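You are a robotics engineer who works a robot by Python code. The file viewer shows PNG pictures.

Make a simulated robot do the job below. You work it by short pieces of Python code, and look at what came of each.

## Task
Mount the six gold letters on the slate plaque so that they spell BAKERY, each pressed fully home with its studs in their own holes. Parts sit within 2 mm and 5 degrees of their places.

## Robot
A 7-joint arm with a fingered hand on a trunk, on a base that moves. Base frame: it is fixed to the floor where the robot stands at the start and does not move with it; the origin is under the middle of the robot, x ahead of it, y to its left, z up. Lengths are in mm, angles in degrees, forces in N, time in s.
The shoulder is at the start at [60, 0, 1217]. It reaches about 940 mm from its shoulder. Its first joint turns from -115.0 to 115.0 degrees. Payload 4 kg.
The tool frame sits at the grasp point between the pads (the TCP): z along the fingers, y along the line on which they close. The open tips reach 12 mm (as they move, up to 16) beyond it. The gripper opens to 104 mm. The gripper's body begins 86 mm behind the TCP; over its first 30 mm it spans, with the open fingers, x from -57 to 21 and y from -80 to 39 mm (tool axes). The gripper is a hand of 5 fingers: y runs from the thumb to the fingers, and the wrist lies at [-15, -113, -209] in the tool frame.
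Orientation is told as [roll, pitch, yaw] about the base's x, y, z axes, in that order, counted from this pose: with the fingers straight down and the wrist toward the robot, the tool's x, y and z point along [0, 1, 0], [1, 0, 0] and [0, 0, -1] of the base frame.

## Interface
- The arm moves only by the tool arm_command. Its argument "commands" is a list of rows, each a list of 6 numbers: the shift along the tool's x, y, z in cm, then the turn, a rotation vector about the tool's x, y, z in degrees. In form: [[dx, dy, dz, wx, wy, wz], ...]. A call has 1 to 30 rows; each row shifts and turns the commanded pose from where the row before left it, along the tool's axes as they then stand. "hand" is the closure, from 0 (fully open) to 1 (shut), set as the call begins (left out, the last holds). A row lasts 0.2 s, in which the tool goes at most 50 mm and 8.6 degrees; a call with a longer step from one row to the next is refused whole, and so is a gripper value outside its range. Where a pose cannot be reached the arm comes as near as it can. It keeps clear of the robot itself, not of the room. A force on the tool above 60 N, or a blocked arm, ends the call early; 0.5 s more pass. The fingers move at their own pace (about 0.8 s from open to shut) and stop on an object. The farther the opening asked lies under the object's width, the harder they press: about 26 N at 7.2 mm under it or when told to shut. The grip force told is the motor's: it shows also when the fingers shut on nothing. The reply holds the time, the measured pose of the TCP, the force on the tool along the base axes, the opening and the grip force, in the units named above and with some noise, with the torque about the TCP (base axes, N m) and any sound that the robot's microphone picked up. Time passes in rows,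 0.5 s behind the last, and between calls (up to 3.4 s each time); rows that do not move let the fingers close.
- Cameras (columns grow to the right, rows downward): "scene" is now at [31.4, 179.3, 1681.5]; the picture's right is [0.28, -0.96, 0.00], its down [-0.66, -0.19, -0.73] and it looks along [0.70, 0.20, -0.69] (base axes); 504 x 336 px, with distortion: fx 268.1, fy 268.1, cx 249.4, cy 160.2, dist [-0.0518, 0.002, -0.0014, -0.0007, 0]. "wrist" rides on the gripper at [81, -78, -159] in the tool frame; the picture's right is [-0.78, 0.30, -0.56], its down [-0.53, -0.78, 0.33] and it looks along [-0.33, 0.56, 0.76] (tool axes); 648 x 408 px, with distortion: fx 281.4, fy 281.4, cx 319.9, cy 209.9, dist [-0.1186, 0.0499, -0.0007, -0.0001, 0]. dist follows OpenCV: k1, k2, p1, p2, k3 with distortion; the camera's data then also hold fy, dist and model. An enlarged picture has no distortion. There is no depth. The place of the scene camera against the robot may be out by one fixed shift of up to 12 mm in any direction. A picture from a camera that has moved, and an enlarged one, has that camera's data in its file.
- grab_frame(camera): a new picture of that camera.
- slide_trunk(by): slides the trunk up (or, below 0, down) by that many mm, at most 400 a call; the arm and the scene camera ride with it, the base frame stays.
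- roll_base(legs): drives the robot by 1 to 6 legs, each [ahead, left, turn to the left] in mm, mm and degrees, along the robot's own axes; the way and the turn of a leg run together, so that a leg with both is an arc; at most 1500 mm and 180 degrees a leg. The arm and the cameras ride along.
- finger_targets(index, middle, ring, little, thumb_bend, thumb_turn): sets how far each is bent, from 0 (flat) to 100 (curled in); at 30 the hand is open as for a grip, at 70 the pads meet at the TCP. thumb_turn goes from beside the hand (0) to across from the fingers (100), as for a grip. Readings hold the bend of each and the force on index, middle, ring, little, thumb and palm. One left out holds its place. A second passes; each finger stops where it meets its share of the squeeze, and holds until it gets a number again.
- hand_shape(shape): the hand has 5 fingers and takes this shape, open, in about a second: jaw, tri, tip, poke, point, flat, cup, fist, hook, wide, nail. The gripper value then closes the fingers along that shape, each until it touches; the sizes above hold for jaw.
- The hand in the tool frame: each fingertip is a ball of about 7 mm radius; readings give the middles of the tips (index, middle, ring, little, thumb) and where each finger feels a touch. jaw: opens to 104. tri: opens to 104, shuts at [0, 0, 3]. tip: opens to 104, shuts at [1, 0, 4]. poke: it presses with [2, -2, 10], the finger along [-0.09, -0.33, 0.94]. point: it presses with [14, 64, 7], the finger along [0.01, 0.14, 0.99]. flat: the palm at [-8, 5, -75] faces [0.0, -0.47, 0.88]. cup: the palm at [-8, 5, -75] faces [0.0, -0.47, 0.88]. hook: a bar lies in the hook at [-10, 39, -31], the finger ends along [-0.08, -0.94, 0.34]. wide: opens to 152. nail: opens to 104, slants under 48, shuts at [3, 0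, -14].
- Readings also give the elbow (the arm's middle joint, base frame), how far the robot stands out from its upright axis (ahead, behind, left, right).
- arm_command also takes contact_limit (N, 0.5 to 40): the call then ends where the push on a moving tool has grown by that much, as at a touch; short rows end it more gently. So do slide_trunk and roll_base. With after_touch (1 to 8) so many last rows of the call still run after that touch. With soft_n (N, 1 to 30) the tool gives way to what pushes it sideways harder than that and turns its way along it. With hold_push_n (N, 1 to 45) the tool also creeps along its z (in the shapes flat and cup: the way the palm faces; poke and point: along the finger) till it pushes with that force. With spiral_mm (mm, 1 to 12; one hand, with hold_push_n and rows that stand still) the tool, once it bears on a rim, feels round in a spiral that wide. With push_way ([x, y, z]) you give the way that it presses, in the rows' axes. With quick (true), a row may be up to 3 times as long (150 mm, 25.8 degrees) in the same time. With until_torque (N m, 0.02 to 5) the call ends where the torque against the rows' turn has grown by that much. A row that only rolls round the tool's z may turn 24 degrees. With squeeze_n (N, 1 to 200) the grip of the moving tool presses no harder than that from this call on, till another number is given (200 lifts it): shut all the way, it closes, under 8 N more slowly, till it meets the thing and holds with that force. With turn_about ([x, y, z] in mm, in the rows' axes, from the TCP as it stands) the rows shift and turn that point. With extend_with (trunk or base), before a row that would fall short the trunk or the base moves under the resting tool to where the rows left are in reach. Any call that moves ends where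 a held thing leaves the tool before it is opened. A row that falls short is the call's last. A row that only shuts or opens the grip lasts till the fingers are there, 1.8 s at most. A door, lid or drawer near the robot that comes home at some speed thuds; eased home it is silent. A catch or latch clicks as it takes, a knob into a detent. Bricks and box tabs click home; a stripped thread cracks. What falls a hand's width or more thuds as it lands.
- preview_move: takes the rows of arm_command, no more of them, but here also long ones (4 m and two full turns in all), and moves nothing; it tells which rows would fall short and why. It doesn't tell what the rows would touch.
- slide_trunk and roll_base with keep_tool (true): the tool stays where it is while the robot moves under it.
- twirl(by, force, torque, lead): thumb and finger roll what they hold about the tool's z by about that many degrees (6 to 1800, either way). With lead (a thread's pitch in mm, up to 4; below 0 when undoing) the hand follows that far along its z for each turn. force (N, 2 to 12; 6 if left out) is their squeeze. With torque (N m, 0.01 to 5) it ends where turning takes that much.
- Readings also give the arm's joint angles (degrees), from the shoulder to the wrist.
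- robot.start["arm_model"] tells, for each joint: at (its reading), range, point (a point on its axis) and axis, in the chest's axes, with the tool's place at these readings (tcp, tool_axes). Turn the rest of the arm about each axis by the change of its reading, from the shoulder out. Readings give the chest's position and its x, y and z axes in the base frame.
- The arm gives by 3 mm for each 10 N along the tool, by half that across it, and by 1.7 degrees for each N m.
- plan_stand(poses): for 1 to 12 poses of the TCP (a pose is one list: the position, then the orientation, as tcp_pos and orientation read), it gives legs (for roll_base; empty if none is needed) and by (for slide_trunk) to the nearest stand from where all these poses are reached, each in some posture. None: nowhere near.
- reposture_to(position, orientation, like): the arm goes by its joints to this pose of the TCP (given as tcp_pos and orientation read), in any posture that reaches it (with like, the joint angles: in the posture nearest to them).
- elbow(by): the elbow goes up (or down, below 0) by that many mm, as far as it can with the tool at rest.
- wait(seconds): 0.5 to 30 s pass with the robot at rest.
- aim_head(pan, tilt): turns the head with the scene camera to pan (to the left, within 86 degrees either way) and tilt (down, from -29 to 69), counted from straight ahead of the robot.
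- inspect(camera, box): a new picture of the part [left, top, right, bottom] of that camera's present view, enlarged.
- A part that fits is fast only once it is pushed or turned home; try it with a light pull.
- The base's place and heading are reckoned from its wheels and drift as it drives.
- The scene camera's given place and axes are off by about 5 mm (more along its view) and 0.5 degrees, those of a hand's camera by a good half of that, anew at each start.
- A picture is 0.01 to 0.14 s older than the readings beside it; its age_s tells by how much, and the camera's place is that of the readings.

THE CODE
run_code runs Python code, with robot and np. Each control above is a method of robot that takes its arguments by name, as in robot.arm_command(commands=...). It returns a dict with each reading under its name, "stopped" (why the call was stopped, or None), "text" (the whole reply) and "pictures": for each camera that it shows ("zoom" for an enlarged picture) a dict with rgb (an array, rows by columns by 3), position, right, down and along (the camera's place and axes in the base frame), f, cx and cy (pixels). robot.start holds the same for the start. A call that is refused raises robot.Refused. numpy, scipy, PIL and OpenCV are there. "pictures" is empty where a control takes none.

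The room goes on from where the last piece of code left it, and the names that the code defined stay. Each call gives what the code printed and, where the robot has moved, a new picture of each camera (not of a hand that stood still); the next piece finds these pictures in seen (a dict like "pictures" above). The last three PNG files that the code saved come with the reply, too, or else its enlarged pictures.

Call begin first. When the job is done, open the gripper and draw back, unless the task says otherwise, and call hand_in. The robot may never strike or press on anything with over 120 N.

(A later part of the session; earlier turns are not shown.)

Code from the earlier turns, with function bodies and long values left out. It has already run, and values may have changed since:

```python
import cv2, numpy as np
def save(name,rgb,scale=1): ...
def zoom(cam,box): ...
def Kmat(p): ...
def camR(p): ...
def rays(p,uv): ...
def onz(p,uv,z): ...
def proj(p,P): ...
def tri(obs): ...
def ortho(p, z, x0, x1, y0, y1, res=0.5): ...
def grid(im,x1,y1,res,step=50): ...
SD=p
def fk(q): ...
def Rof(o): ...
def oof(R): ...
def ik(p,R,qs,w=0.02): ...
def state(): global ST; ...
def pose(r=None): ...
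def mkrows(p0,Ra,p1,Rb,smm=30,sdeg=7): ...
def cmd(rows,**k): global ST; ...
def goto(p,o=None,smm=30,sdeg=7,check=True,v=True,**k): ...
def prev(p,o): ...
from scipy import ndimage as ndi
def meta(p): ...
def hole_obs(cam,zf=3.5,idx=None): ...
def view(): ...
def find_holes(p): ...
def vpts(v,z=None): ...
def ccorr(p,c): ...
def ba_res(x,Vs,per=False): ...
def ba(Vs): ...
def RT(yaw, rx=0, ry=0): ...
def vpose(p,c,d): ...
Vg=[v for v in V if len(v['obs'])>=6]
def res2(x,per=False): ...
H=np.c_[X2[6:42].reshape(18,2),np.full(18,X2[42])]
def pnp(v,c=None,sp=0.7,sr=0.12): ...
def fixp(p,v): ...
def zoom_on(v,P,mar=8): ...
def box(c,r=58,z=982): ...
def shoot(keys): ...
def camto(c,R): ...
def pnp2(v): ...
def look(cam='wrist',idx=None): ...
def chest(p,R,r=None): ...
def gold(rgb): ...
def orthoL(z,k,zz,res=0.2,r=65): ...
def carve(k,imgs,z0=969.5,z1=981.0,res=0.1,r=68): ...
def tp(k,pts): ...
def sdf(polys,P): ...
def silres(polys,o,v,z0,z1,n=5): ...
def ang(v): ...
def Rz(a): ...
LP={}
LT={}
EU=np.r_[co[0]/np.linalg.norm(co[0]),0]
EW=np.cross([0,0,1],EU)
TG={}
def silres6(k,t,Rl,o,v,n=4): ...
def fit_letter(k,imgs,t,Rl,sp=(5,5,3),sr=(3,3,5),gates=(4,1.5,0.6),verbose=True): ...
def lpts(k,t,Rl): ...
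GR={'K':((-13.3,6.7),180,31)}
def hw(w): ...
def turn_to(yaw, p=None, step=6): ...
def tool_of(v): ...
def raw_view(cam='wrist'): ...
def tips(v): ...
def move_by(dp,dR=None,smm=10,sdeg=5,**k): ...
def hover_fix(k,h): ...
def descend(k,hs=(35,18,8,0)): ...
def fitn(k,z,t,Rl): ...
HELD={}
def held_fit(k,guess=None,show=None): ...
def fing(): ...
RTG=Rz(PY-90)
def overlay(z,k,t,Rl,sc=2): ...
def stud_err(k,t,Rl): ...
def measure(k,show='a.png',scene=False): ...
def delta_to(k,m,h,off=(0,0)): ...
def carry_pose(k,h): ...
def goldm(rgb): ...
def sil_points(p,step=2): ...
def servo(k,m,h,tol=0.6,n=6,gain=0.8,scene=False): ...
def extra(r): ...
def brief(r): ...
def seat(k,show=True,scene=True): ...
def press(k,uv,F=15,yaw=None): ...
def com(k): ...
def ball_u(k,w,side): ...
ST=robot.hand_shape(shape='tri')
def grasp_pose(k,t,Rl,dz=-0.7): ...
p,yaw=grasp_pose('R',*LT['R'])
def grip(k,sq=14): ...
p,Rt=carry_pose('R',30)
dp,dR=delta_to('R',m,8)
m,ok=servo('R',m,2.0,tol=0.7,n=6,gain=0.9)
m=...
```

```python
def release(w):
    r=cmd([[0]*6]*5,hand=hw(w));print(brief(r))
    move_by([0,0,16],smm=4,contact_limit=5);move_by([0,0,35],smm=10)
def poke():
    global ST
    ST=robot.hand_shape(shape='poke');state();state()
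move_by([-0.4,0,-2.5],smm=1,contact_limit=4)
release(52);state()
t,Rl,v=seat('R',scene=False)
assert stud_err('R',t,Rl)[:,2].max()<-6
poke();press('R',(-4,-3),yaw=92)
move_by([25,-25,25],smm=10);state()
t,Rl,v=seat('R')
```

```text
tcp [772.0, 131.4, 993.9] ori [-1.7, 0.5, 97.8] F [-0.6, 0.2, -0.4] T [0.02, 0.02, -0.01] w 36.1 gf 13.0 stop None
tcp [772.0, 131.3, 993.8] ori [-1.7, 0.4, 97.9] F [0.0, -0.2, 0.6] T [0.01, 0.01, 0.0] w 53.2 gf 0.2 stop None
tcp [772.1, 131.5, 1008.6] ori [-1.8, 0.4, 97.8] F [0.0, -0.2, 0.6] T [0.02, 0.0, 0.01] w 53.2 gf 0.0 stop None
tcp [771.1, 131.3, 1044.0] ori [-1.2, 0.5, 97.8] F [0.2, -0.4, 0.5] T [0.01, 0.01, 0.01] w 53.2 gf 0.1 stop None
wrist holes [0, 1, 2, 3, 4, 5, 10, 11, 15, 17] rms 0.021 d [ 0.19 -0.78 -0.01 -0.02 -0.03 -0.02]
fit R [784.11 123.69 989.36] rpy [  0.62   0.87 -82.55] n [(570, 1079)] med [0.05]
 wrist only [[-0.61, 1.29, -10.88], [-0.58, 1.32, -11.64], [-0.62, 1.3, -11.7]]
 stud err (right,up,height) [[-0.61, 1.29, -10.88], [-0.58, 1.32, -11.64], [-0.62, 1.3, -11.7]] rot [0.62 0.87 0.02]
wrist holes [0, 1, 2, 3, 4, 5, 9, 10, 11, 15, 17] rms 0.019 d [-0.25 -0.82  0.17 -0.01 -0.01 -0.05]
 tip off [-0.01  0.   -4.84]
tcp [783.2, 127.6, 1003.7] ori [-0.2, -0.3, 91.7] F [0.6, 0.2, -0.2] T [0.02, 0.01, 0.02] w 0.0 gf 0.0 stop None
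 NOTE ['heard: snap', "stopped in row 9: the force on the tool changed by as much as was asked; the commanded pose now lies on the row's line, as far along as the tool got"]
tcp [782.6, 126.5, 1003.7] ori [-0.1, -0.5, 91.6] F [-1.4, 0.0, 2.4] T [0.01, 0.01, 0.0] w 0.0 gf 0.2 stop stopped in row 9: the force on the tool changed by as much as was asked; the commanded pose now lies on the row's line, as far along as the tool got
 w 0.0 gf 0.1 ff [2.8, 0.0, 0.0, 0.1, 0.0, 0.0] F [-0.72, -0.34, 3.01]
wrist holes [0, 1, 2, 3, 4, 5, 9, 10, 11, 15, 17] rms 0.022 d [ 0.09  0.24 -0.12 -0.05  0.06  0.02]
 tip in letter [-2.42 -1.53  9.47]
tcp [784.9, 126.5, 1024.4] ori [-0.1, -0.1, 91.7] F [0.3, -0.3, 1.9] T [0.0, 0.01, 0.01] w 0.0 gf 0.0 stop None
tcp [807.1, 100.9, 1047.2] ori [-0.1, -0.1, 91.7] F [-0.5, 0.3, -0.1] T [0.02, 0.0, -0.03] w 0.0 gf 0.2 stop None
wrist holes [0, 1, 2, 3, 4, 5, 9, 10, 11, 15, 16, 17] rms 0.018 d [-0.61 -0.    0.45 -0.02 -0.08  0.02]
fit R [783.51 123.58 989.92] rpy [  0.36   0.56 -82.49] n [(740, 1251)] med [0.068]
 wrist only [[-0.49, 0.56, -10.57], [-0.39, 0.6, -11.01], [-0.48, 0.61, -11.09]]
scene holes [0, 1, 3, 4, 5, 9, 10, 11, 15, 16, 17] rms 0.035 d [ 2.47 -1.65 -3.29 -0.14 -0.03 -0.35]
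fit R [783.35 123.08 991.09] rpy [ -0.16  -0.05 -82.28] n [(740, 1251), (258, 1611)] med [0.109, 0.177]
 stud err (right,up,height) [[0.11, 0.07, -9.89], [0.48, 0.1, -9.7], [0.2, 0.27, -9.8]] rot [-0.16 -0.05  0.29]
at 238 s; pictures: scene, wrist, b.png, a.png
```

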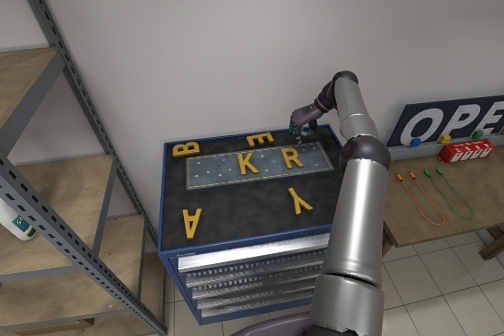

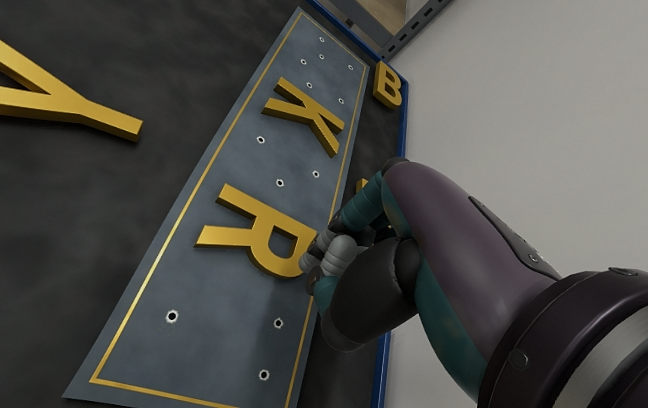

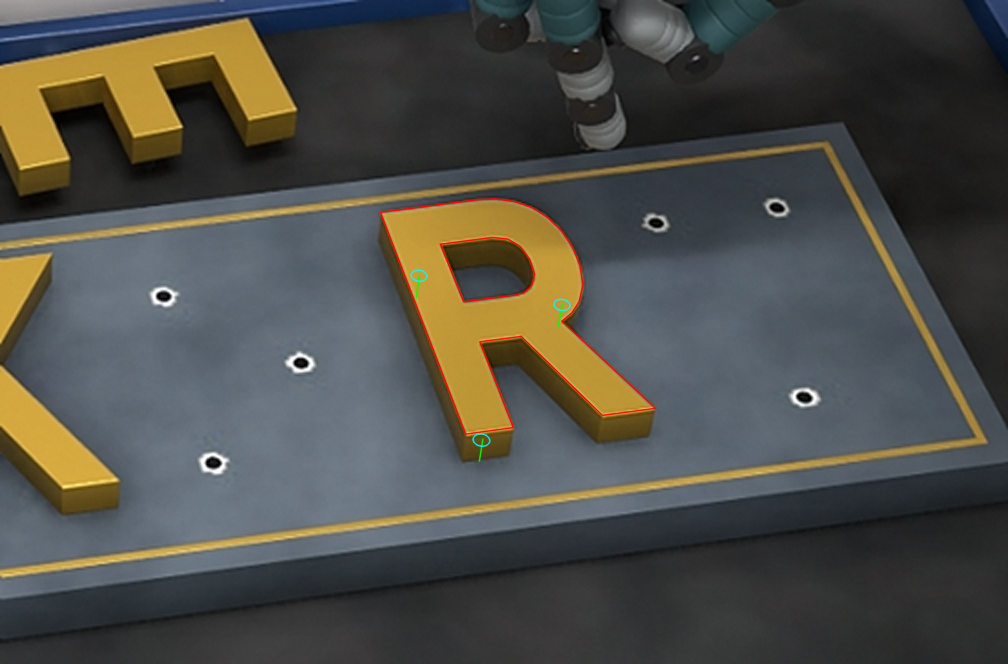

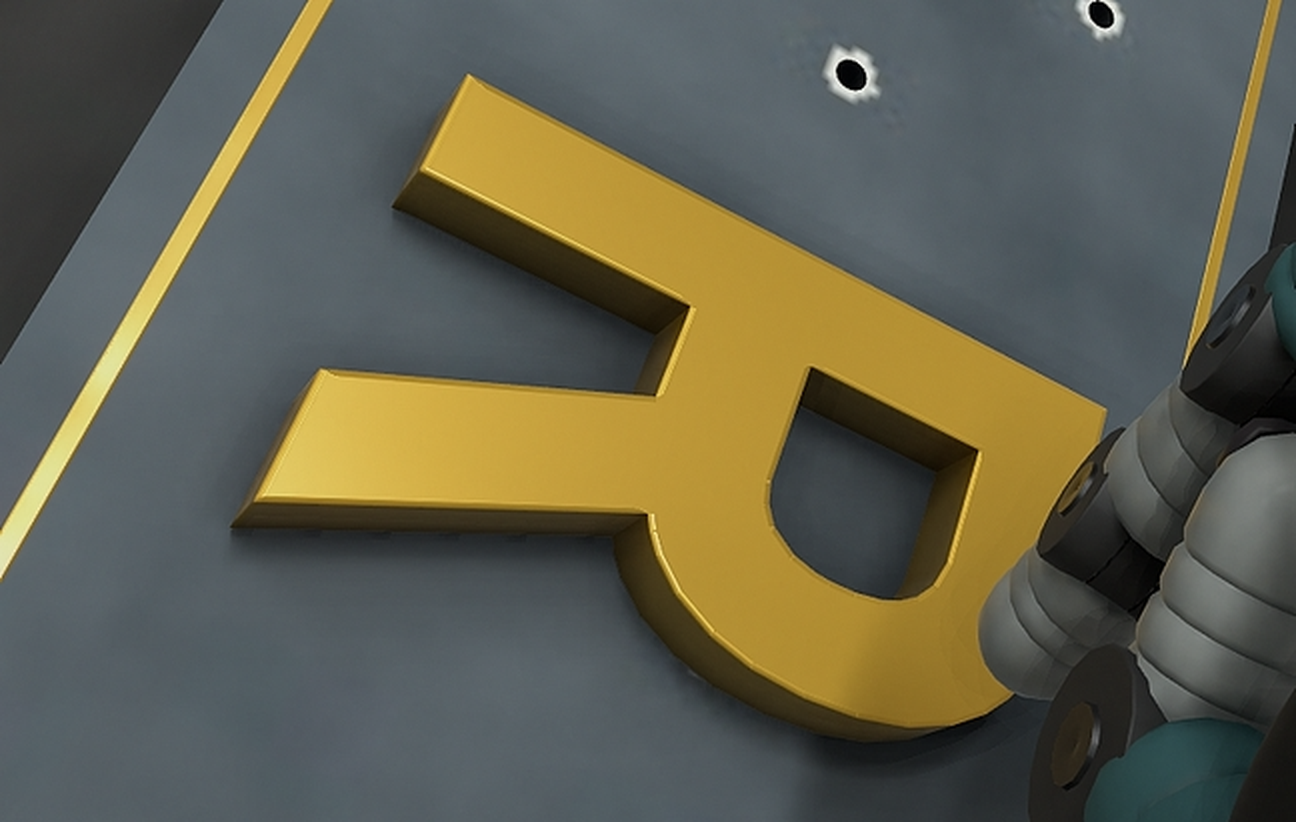

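```python
move_by([-60,20,50],smm=20)
save('a.png',SD['rgb'][80:190,150:400],5)
n_=EW
for P in onz(SD,[(735/2,257/2),(354/2,281/2)],0): print(P,(P-[12.5,8,0])@n_)
print('plaque centre',H.mean(0)@n_,'E',LT['E'][0]@n_,'B',LT['B'][0]@n_)
print('rim',np.array([944,228,0])@n_)
robot.aim_head(pan=-40,tilt=50)
f=robot.grab_frame(camera='scene')['pictures']['scene'];save('b.png',f['rgb'],2.5);SR=f
robot.aim_head(pan=25,tilt=50)
f=robot.grab_frame(camera='scene')['pictures']['scene'];save('c.png',f['rgb'],2.5);SL2=f
```

```text
tcp [746.4, 120.0, 1097.7] ori [-0.1, -0.1, 91.7] F [-0.1, -0.1, 0.4] T [-0.02, -0.03, -0.01] w 0.0 gf 0.1 stop None
[1011.62 -496.26    0.  ] 925.5239196047335
[689.41 786.17   0.  ] 771.851479765607
plaque centre 795.2316067461306 E 920.114545229411 B 916.592208427166
rim 965.5576443310731
at 242 s; pictures: scene, wrist, a.png, b.png, c.png
```

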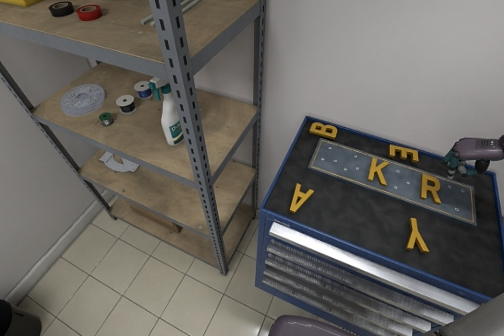

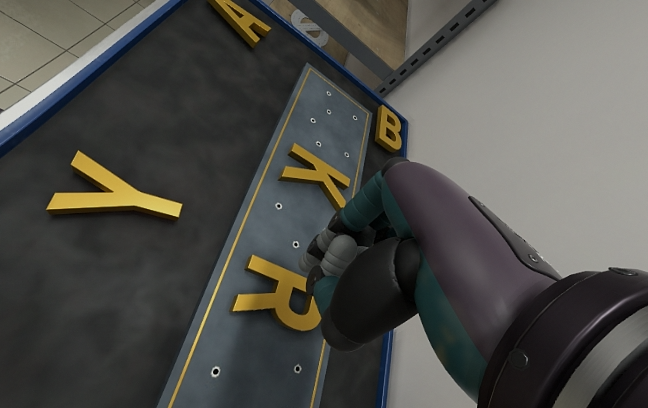

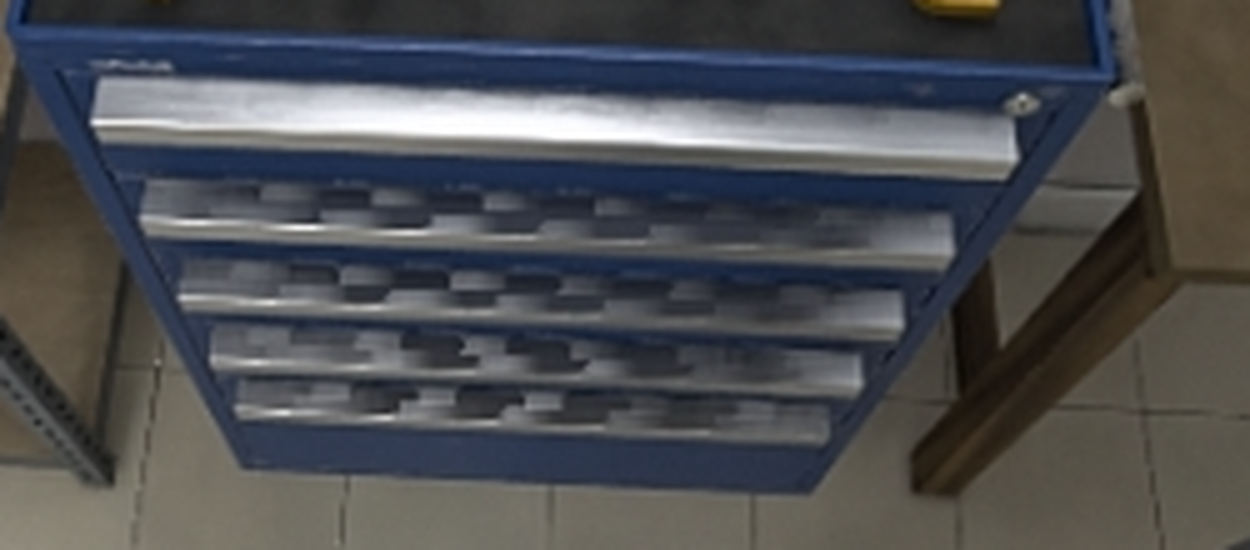

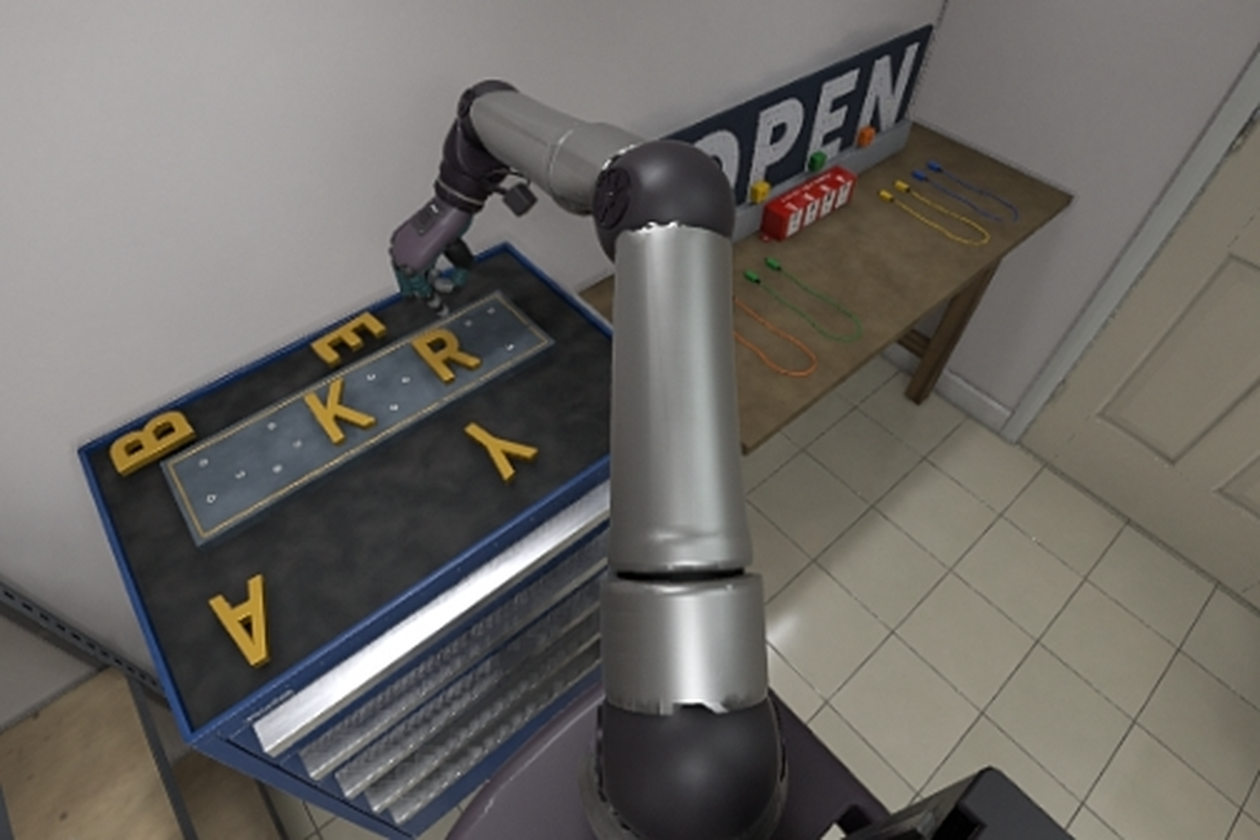

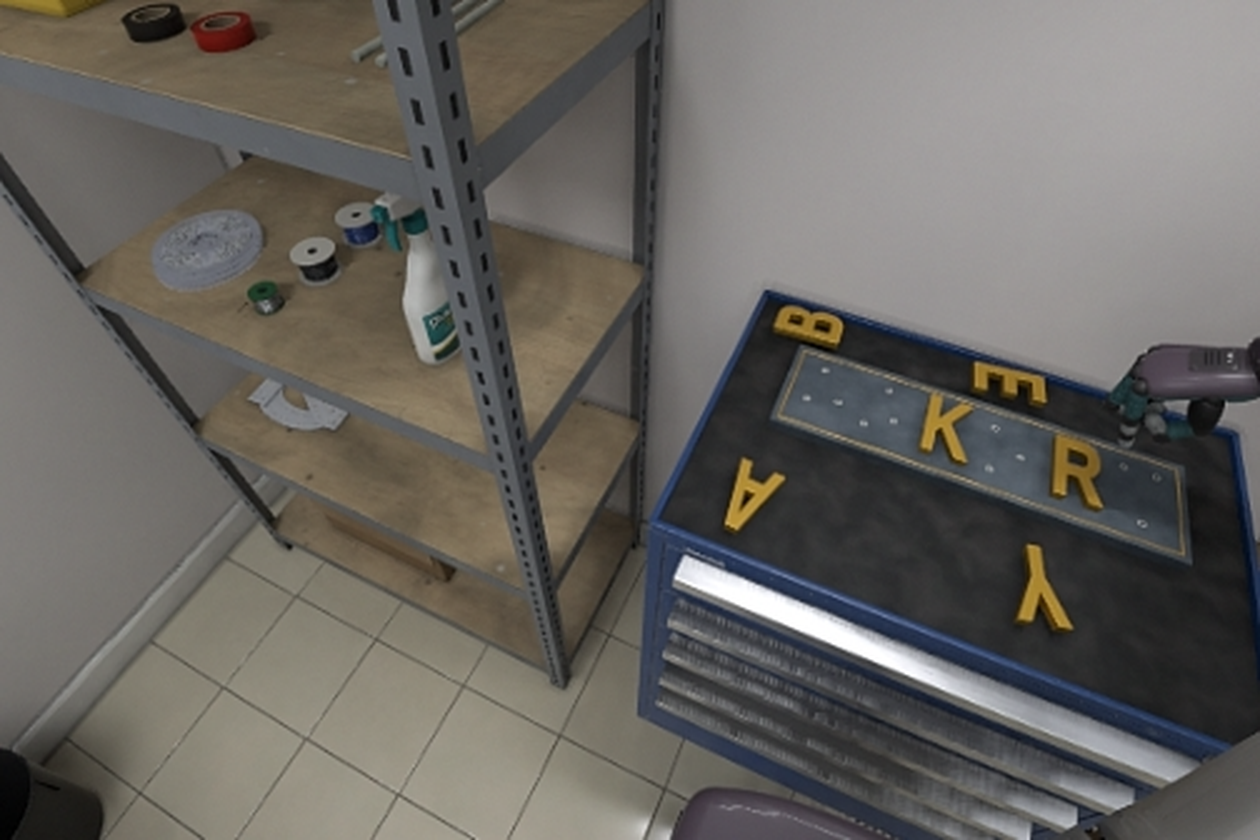

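```python
print(onz(SD,[(150+1070/5,80+232/5)],0)@EW-13.4, onz(SD,[(150+1070/5,80+186/5)],80)@EW-13.4)
za=zoom('scene',[230,190,290,230]);save('a.png',za['rgb'],2)
vs=look('scene');za=fixp(za,vs)
zb=fixp(zoom('scene',[280,100,364,156]),vs);save('b.png',zb['rgb'],2)
v=look();zc=fixp(zoom('wrist',[330,70,470,158]),v);save('c.png',zc['rgb'],2)
```

```text
[940.98] [966.59]
scene holes [0, 1, 2, 3, 4, 5, 9, 10, 11, 15, 16, 17] rms 0.036 d [ 2.29 -3.45 -3.27 -0.1  -0.11 -0.34]
wrist holes [0, 1, 2, 3, 4, 5, 10, 11, 15, 17] rms 0.030 d [-0.34  0.78 -0.04  0.01 -0.07 -0.02]
at 242 s; pictures: a.png, b.png, c.png
```

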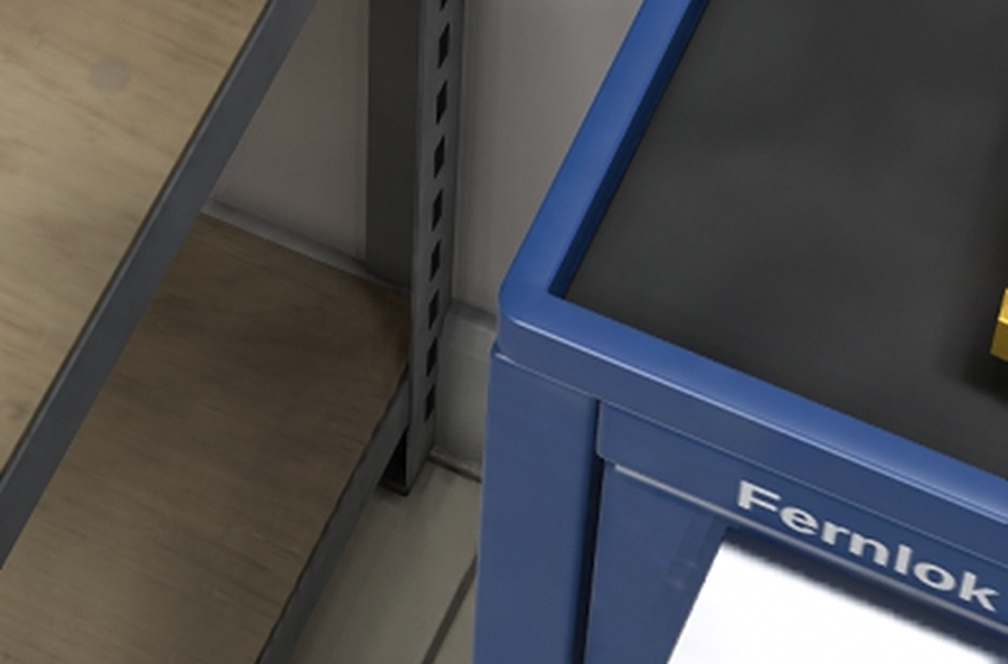

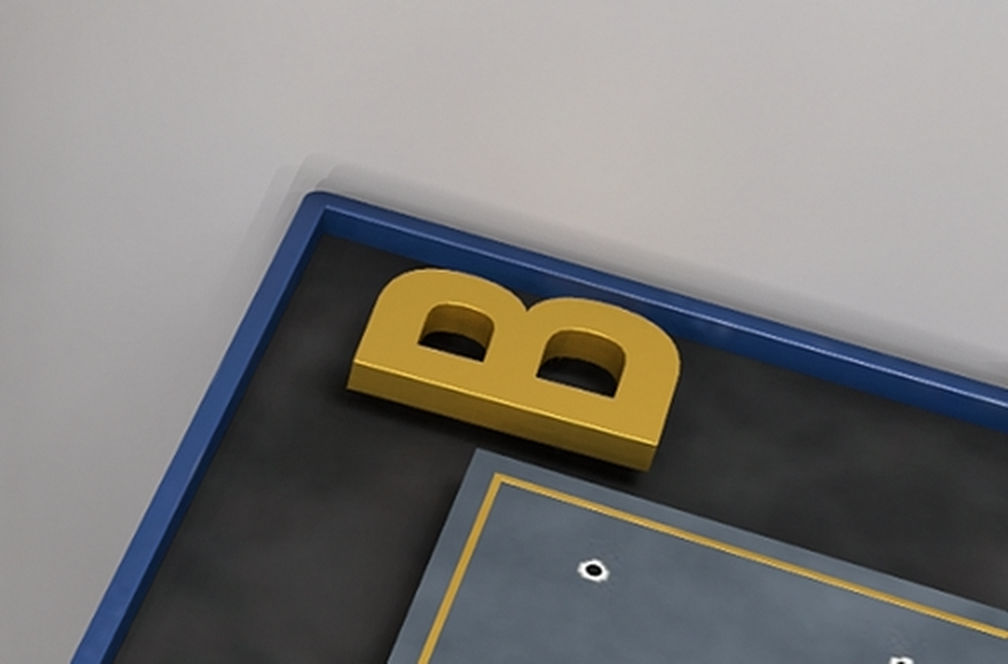

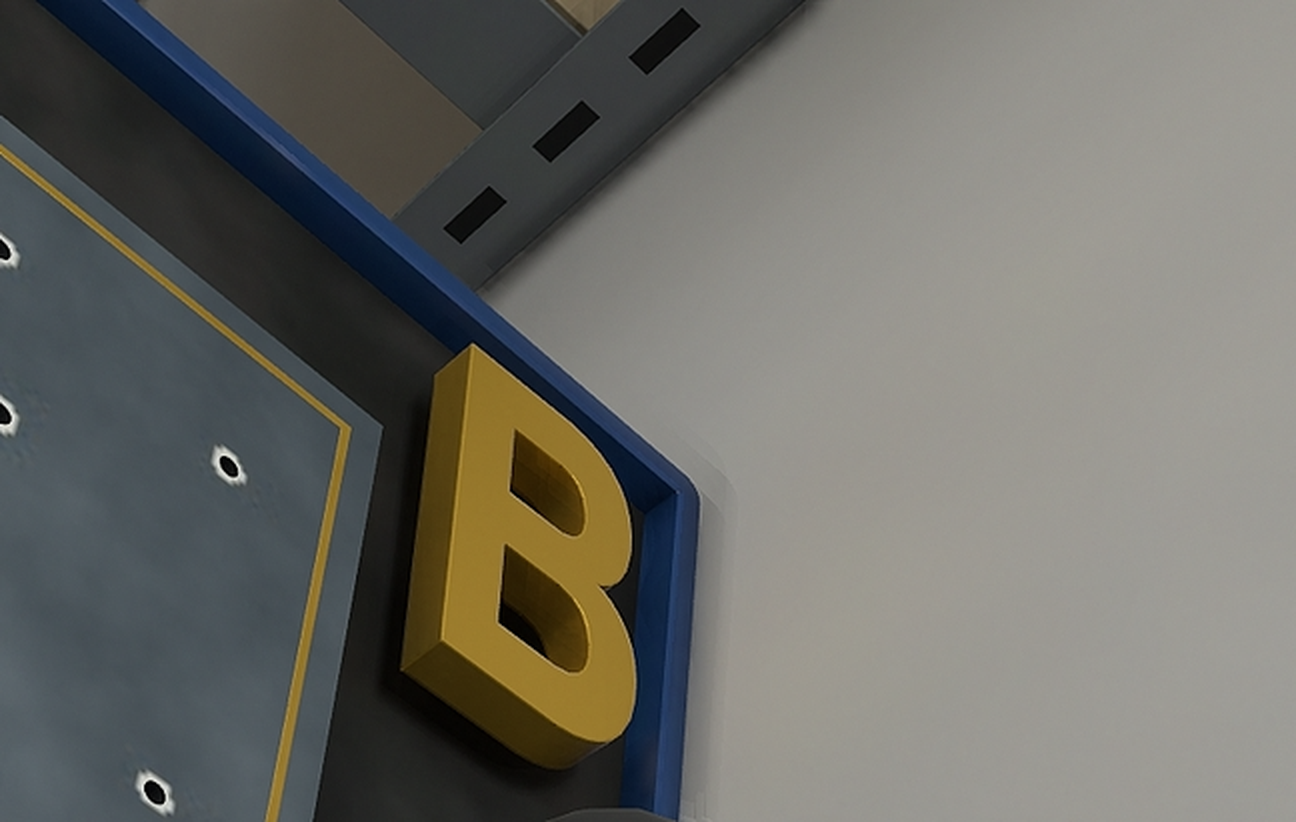

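```python
def h2(a): return ((a[0]+.5)/2-.5,(a[1]+.5)/2-.5)
def PN(P): return np.array([P@EU,P@EW,P[2]])
print('skirting foot',PN(onz(za,[h2((455,466))],0)[0]))
for nm,a,b in [('rim inner top',(328,209),(677,490)),('rim inner bottom',(323,233),(644,512)),('plaque corner',(477,449),(383,426))]:
    P,e=tri([(zb,h2(a)),(zc,h2(b))]);print(nm,PN(P),e)
for k in 'BE':
    t,Rl=LT[k];P=np.c_[LP[k][0],np.zeros(len(LP[k][0]))]@Rl.T+t;print(k,PN(t),'u',(P@EU).min(),(P@EU).max(),'w',(P@EW).min(),(P@EW).max())
```

```text
skirting foot [-659.42  957.23    0.  ]
rim inner top [-471.82  966.13  968.93] [0.13078126605784732, 0.13078126605784826]
rim inner bottom [-471.62  965.5   958.99] [0.15086845512546712, 0.15086845512576494]
plaque corner [-395.95  867.37  978.83] [0.28411585025328767, 0.28411585025310654]
B [-394.98  916.59  981.  ] u -442.63102687372674 -346.4183660408095 w 886.3581475338409 945.8571163348829
E [-110.46  920.11  981.  ] u -160.57468362967566 -60.54760092363005 w 889.9481774423267 950.2797484055787
at 242 s; pictures: none, as the robot has not moved
```

```python
for k in 'BAKERY':
    s_=95.1/np.ptp(LP[k][0][:,1]);LP[k]=[p*s_ for p in LP[k]]
robot.aim_head(pan=-10,tilt=46)
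GR['Y']=((0,-10.5),0,16)
ST=robot.hand_shape(shape='tri');cmd([[0]*6]*4,hand=hw(36))
p,yaw=grasp_pose('Y',*LT['Y']);print(p,yaw);turn_to(yaw,p+[0,0,60])
print(descend('Y'))
```

```text
[616.58 136.23 980.3 ] 109.04397947495613
tcp [619.2, 138.0, 1041.0] ori [-0.5, 0.2, 108.9] F [-0.3, 0.4, 0.4] T [0.02, 0.01, 0.03] w 36.0 gf 0.1 stop None q [47.9, 51.2, 39.0, 82.4, 3.2, 72.0, -119.0] elbow [369.4, 2.1, 1430.2]
fit Y [607.54 132.93 982.49] rpy [ -0.03   0.03 108.96] n [(460, 556)] med [0.029]
goal [617.47 136.34 981.8 ] 108.95756229737128 tool [ 618.51  137.87 1041.44] [ -0.32   0.15 108.93]
tcp [617.7, 136.1, 1017.0] ori [0.3, -0.2, 108.9] F [0.4, 0.5, -0.9] T [0.02, -0.03, 0.04] w 36.0 gf 0.0 stop None
fit Y [606.51 133.38 981.15] rpy [  0.06  -0.03 108.99] n [(419, 500)] med [0.021]
goal [616.44 136.79 980.44] 108.99141331111849 tool [ 616.59  135.44 1015.82] [  0.29  -0.24 108.92]
tcp [617.5, 138.0, 999.0] ori [-0.2, 0.0, 108.9] F [-0.2, 0.1, 0.0] T [0.01, -0.03, -0.02] w 36.0 gf 0.1 stop None
fit Y [607.08 133.47 981.27] rpy [  0.09   0.02 109.06] n [(453, 503)] med [0.029]
goal [617.01 136.9  980.55] 109.0606999440264 tool [616.55 136.65 999.78] [ -0.12   0.07 108.97]
tcp [617.7, 136.9, 988.5] ori [-0.2, 0.0, 108.9] F [-0.7, -0.3, 0.0] T [0.0, 0.01, 0.01] w 36.0 gf 0.0 stop None
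fit Y [606.86 133.19 981.01] rpy [  0.1   -0.03 108.96] n [(453, 487)] med [0.029]
goal [616.79 136.6  980.29] 108.96330762529146 tool [616.8  135.86 988.2 ] [ -0.1    0.03 108.89]
tcp [617.7, 139.2, 980.8] ori [-0.1, -0.1, 109.5] F [-0.1, 0.8, 0.1] T [0.0, -0.01, -0.05] w 36.0 gf 0.0 stop None
fit Y [608.01 132.9  980.99] rpy [  0.08   0.07 108.98] n [(442, 512)] med [0.031]
goal [617.94 136.32 980.28] 108.97721879038795 tool [618.13 137.32 979.95] [ -0.13   0.03 109.37]
left [-0.19 -1.01  0.33]
[[ 26.04  -2.95  -4.74]
 [ 26.46 -20.65  -5.07]
 [-25.81 -11.3   -3.45]]
True
at 257 s; pictures: scene, wrist, a.png
```

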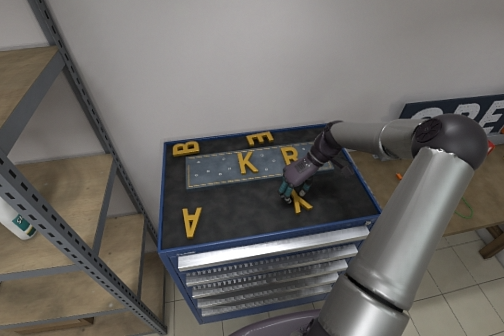

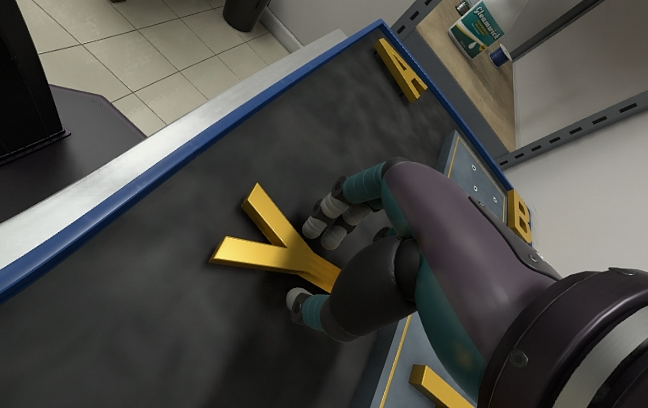

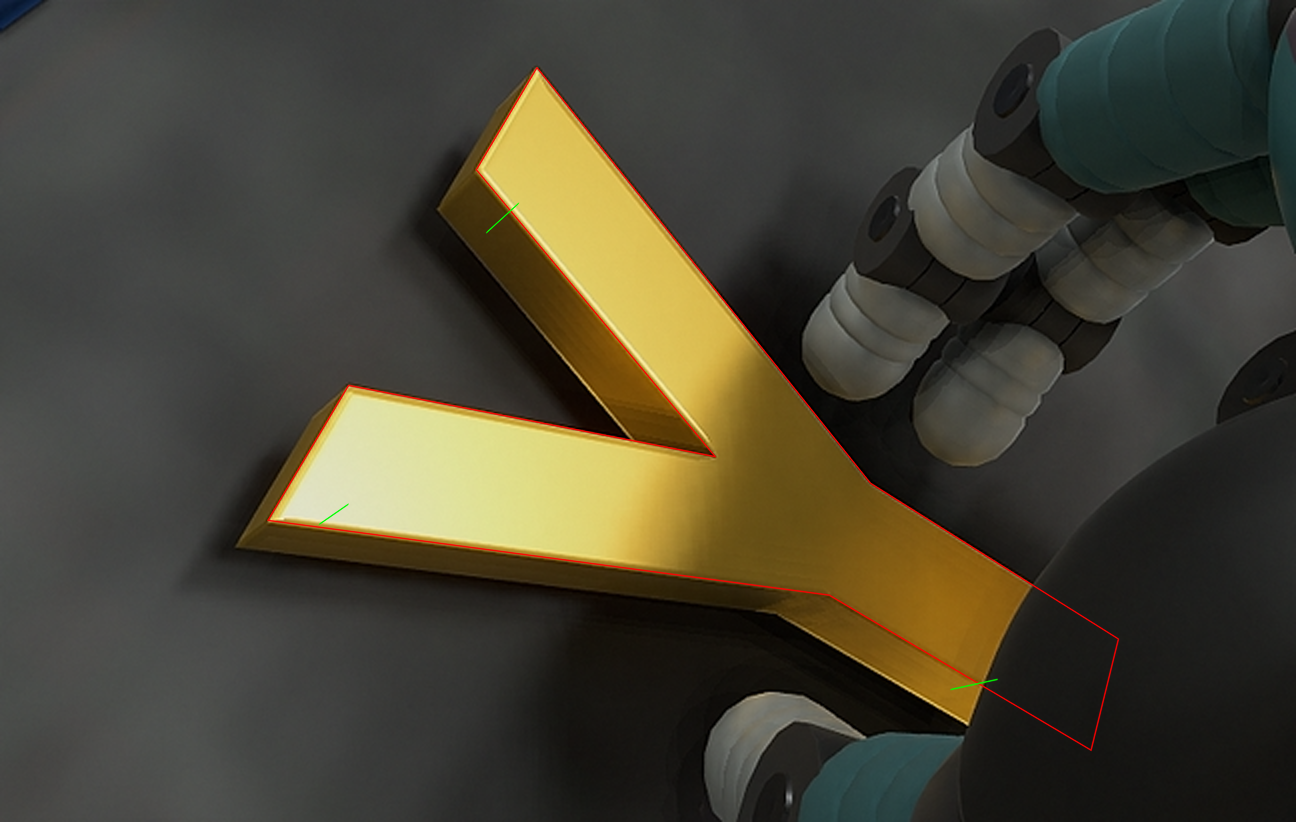

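```python
grip('Y',12)
```

```text
w 10.2 gf 12.0 ff [5.5, 5.3, 0.0, 0.0, 11.4, 0.1] F [0.01, -0.21, 0.11]
fit Y [608.27 130.38 981.17] rpy [ -0.15   0.14 113.98] n [(389, 535)] med [0.04]
 in tool [11.52 -3.21 -1.26] [-0.04  0.11  4.61] tips [[14.3, -3.9, -5.6], [12.0, -19.4, -5.0], [-11.5, -10.2, -4.8]]
tcp [617.1, 139.3, 1004.7] ori [-0.1, -0.1, 109.5] F [-0.2, 0.3, 0.5] T [-0.02, 0.03, 0.03] w 10.2 gf 12.2 stop None
 w 10.2 gf 12.2 ff [5.8, 5.4, 0.0, 0.0, 11.7, 0.0] F [0.25, 0.14, -0.2]
fit Y [ 607.05  131.11 1006.21] rpy [ -1.58   0.95 112.98] n [(381, 543)] med [0.041]
 in tool [11.88 -2.71 -0.87] [-1.4   1.03  3.55] tips [[13.9, -3.8, -5.1], [11.9, -19.4, -4.8], [-11.7, -10.2, -4.6]]
at 262 s; pictures: scene, wrist, a.png
```

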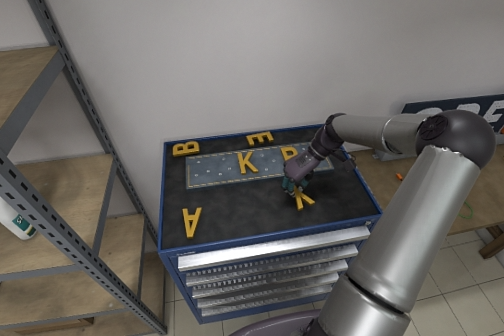

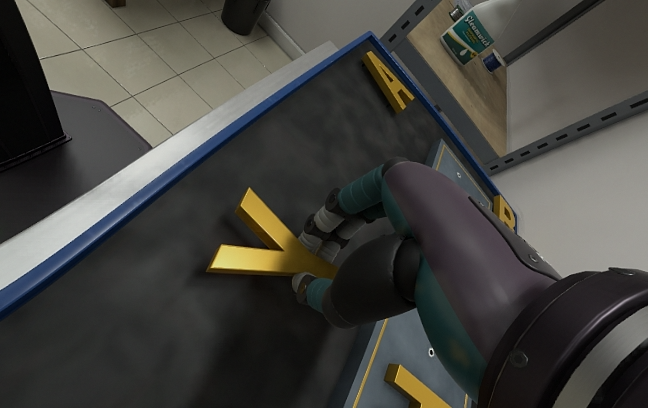

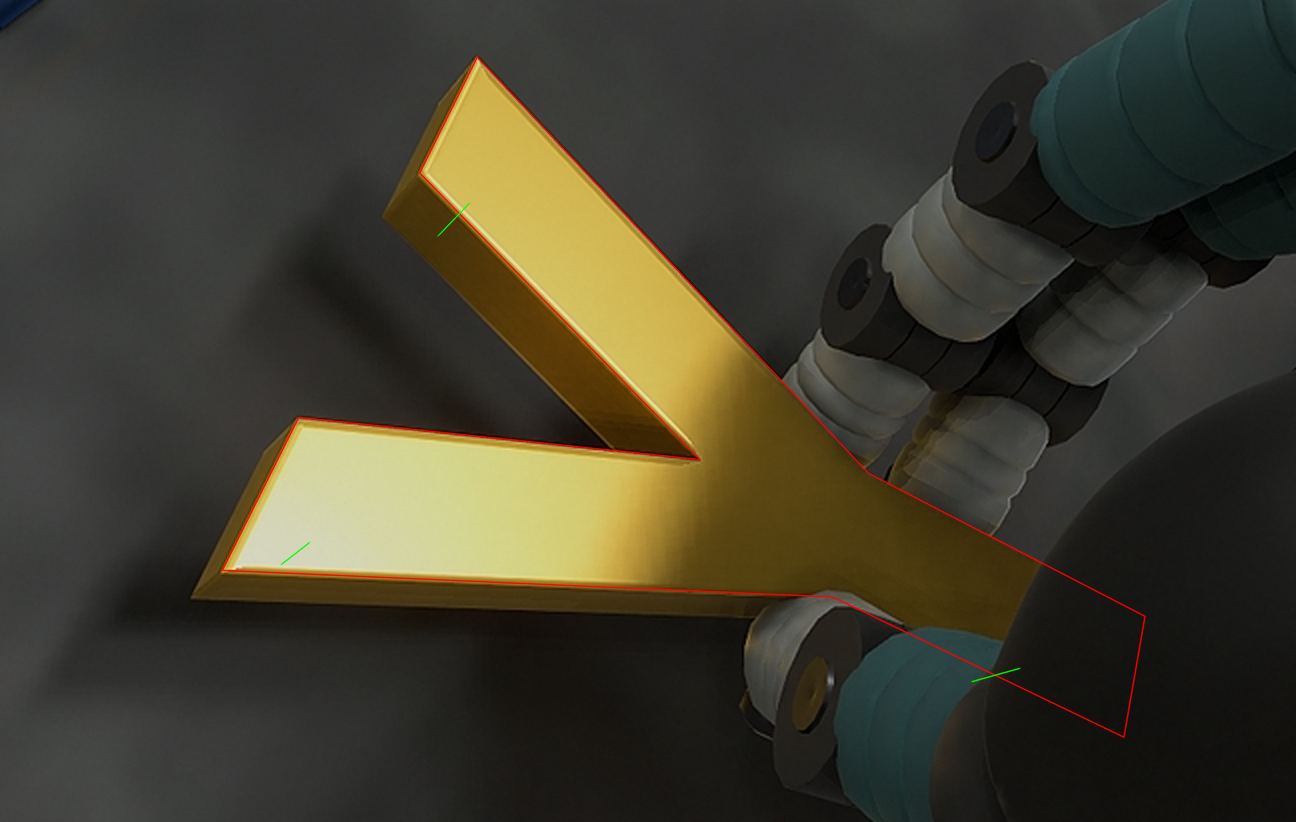

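```python
def PC(): return (TG['K']+TG['E'])/2-[0,0,12]
BORD=[(0,-252.),(0,252.),(1,-67.),(1,67.)]
def border_pts(z,step=6,half=4.0,lw=(1.0,4.0)):
    rgb=z['rgb'].astype(np.float32);G=rgb[...,0]-rgb[...,2];h,w=G.shape;out=[]
    ts=np.arange(-half,half+.01,0.1)
    for li,(ax,c) in enumerate(BORD):
        L=60 if ax==0 else 245;ss=np.arange(-L,L+1,step);Q=np.zeros((len(ss),len(ts),3));Q[...,ax]=c+ts;Q[...,1-ax]=ss[:,None]
        P=Q@RTG.T+PC();dep=((P-z['position'])@z['along'])/np.linalg.norm(P-z['position'],axis=-1)
        uv=proj(z,P.reshape(-1,3)).reshape(len(ss),len(ts),2)
        for i in range(len(ss)):
            a=uv[i]
            if dep[i].min()<0.55 or a.min()<2 or a[:,0].max()>w-3 or a[:,1].max()>h-3 or np.linalg.norm(a[0]-a[-1])<7: continue
            pr=ndi.map_coordinates(G,[a[:,1],a[:,0]],order=1);b0,b1=pr[:5].mean(),pr[-5:].mean()
            if max(b0,b1)>-1 or abs(b0-b1)>10 or pr.max()-b0<30: continue
            al=np.clip((pr-(b0+b1)/2)/(pr.max()-(b0+b1)/2),0,1);al=np.clip((al-.25)/.5,0,1);wd=al.sum()*.1
            if not lw[0]<wd<lw[1]: continue
            t=(al*ts).sum()/al.sum();q=np.zeros(3);q[ax]=c+t;q[1-ax]=ss[i]
            cam=camR(z).T@(RTG@q+PC()-z['position']);out.append((li,cam[0]/cam[2],cam[1]/cam[2],c+t,wd,ss[i]))
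    return np.array(out).reshape(-1,6)
allb=[]
for v in Vg:
    pnp2(v);b=border_pts(fixp(v['full'],v));allb.append(b)
    print([ (round(float(np.median(b[b[:,0]==l,3])),2),int((b[:,0]==l).sum())) if (b[:,0]==l).sum() else None for l in range(4)],np.median(b[:,4]).round(2))
```

```text
[None, None, (-65.71, 1), None] 2.68
[None, None, (-65.68, 7), None] 2.66
[None, None, None, (66.12, 48)] 2.9
[None, None, None, (66.15, 27)] 2.98
[None, None, None, (66.18, 7)] 3.38
[None, None, (-66.21, 1), None] 3.54
[None, None, (-65.72, 4), None] 2.68
numpy/_core/fromnumeric.py:3860: RuntimeWarning: Mean of empty slice.
  return _methods._mean(a, axis=axis, dtype=dtype,
numpy/_core/_methods.py:144: RuntimeWarning: invalid value encountered in scalar divide
  ret = ret.dtype.type(ret / rcount)
[None, None, None, None] nan
[None, None, (-66.23, 36), None] 3.12
[None, None, (-66.26, 37), None] 3.12
[None, None, (-65.98, 3), None] 3.06
[None, None, None, None] nan
[None, None, (-65.96, 1), None] 3.21
[None, None, None, None] nan
[None, None, (-65.73, 11), None] 2.7
at 262 s; pictures: none, as the robot has not moved
```

```python
BORD=[(0,-251.2),(0,251.2),(1,-66.05),(1,66.05)]
def border_obs(v):
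    boxes=[[l,t,l+216,t+136] for l in (0,200) for t in (0,136,272)] if v['cam']=='wrist' else []
    out=[border_pts(fixp(zoom(v['cam'],b),v),step=4,half=4.5) for b in boxes]
    v['b']=np.vstack(out);return v['b']
BV=[]
def bview():
    state();v=look();b=border_obs(v);BV.append(v)
    print([ (round(float(np.median(b[b[:,0]==l,3])),2),round(float(np.median(b[b[:,0]==l,4])),2),int((b[:,0]==l).sum())) if (b[:,0]==l).sum() else None for l in range(4)],(v['o']-PC())@RTG)
move_by([30,0,100],smm=20)
turn_to(60,[740,100,1100]);bview()
turn_to(0,[760,50,1100]);bview()
turn_to(-40,[780,100,1090]);bview()
turn_to(-86,[780,160,1090]);bview()
held_fit('Y')
```

```text
tcp [648.4, 139.0, 1102.4] ori [-0.1, -0.1, 109.5] F [-0.6, -0.2, 0.5] T [-0.01, -0.03, -0.01] w 10.2 gf 12.5 stop None
tcp [738.3, 99.2, 1102.2] ori [0.0, 0.1, 59.7] F [0.4, 0.0, -0.2] T [0.04, -0.02, 0.03] w 10.5 gf 11.6 stop None q [44.9, 48.4, 32.0, 70.6, 14.9, 56.9, -83.6] elbow [369.3, 18.7, 1445.6]
wrist holes [0, 1, 2, 3, 4, 5, 9, 10, 11, 16, 17] rms 0.018 d [ 0.26 -1.3   0.33 -0.07  0.    0.08]
[None, None, (-65.86, 2.53, 145), (65.72, 2.71, 82)] [ 150.49 -155.94  279.97]
tcp [761.6, 50.3, 1098.0] ori [0.1, 0.0, 0.1] F [-0.3, 0.1, -0.6] T [-0.03, 0.01, 0.0] w 10.4 gf 11.7 stop None q [27.9, 36.8, 5.3, 85.1, 17.9, 23.6, -31.2] elbow [356.8, 107.6, 1495.1]
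wrist holes [9, 10, 11, 17] rms 0.014 d [ 0.03 -1.05  1.29 -0.05 -0.03 -0.04]
[None, None, (-65.84, 2.49, 59), (65.87, 2.58, 71)] [104.11 -96.44 276.92]
tcp [778.9, 99.9, 1093.0] ori [-0.1, 0.1, -40.1] F [0.8, -0.5, -0.5] T [0.02, 0.01, 0.02] w 10.4 gf 11.7 stop None q [-16.8, 46.0, -41.7, 82.2, 11.0, 30.2, 32.6] elbow [389.8, 280.9, 1455.0]
wrist holes [9, 10, 11, 16] rms 0.008 d [-0.9   0.    0.4  -0.05  0.05 -0.05]
[None, None, (-65.85, 2.47, 45), (65.78, 2.52, 59)] [ 35.24  -0.83 269.74]
tcp [780.2, 162.5, 1090.0] ori [0.5, 0.2, -86.1] F [0.1, -1.1, -0.5] T [0.0, -0.01, 0.02] w 10.4 gf 12.4 stop None q [-27.2, 64.4, -59.8, 60.1, 15.4, 70.3, 81.7] elbow [417.5, 358.1, 1363.5]
wrist holes [9, 10, 11, 15, 16, 17] rms 0.013 d [ 0.92 -1.15 -0.54  0.08 -0.07  0.06]
[None, None, (-65.9, 2.51, 24), (65.8, 2.45, 73)] [ 11.7   83.8  269.27]
fit Y [ 790.74  165.25 1092.02] rpy [  0.46   0.63 -82.05] n [(370, 997)] med [0.024]
 in tool [11.25 -2.92 -0.58] [0.07 0.58 4.15] tips [[14.1, -4.4, -4.5], [12.3, -21.4, -5.0], [-11.8, -10.4, -3.9]]
at 275 s; pictures: scene, wrist, 760_zoom.png, 761_zoom.png, 763_zoom.png
```

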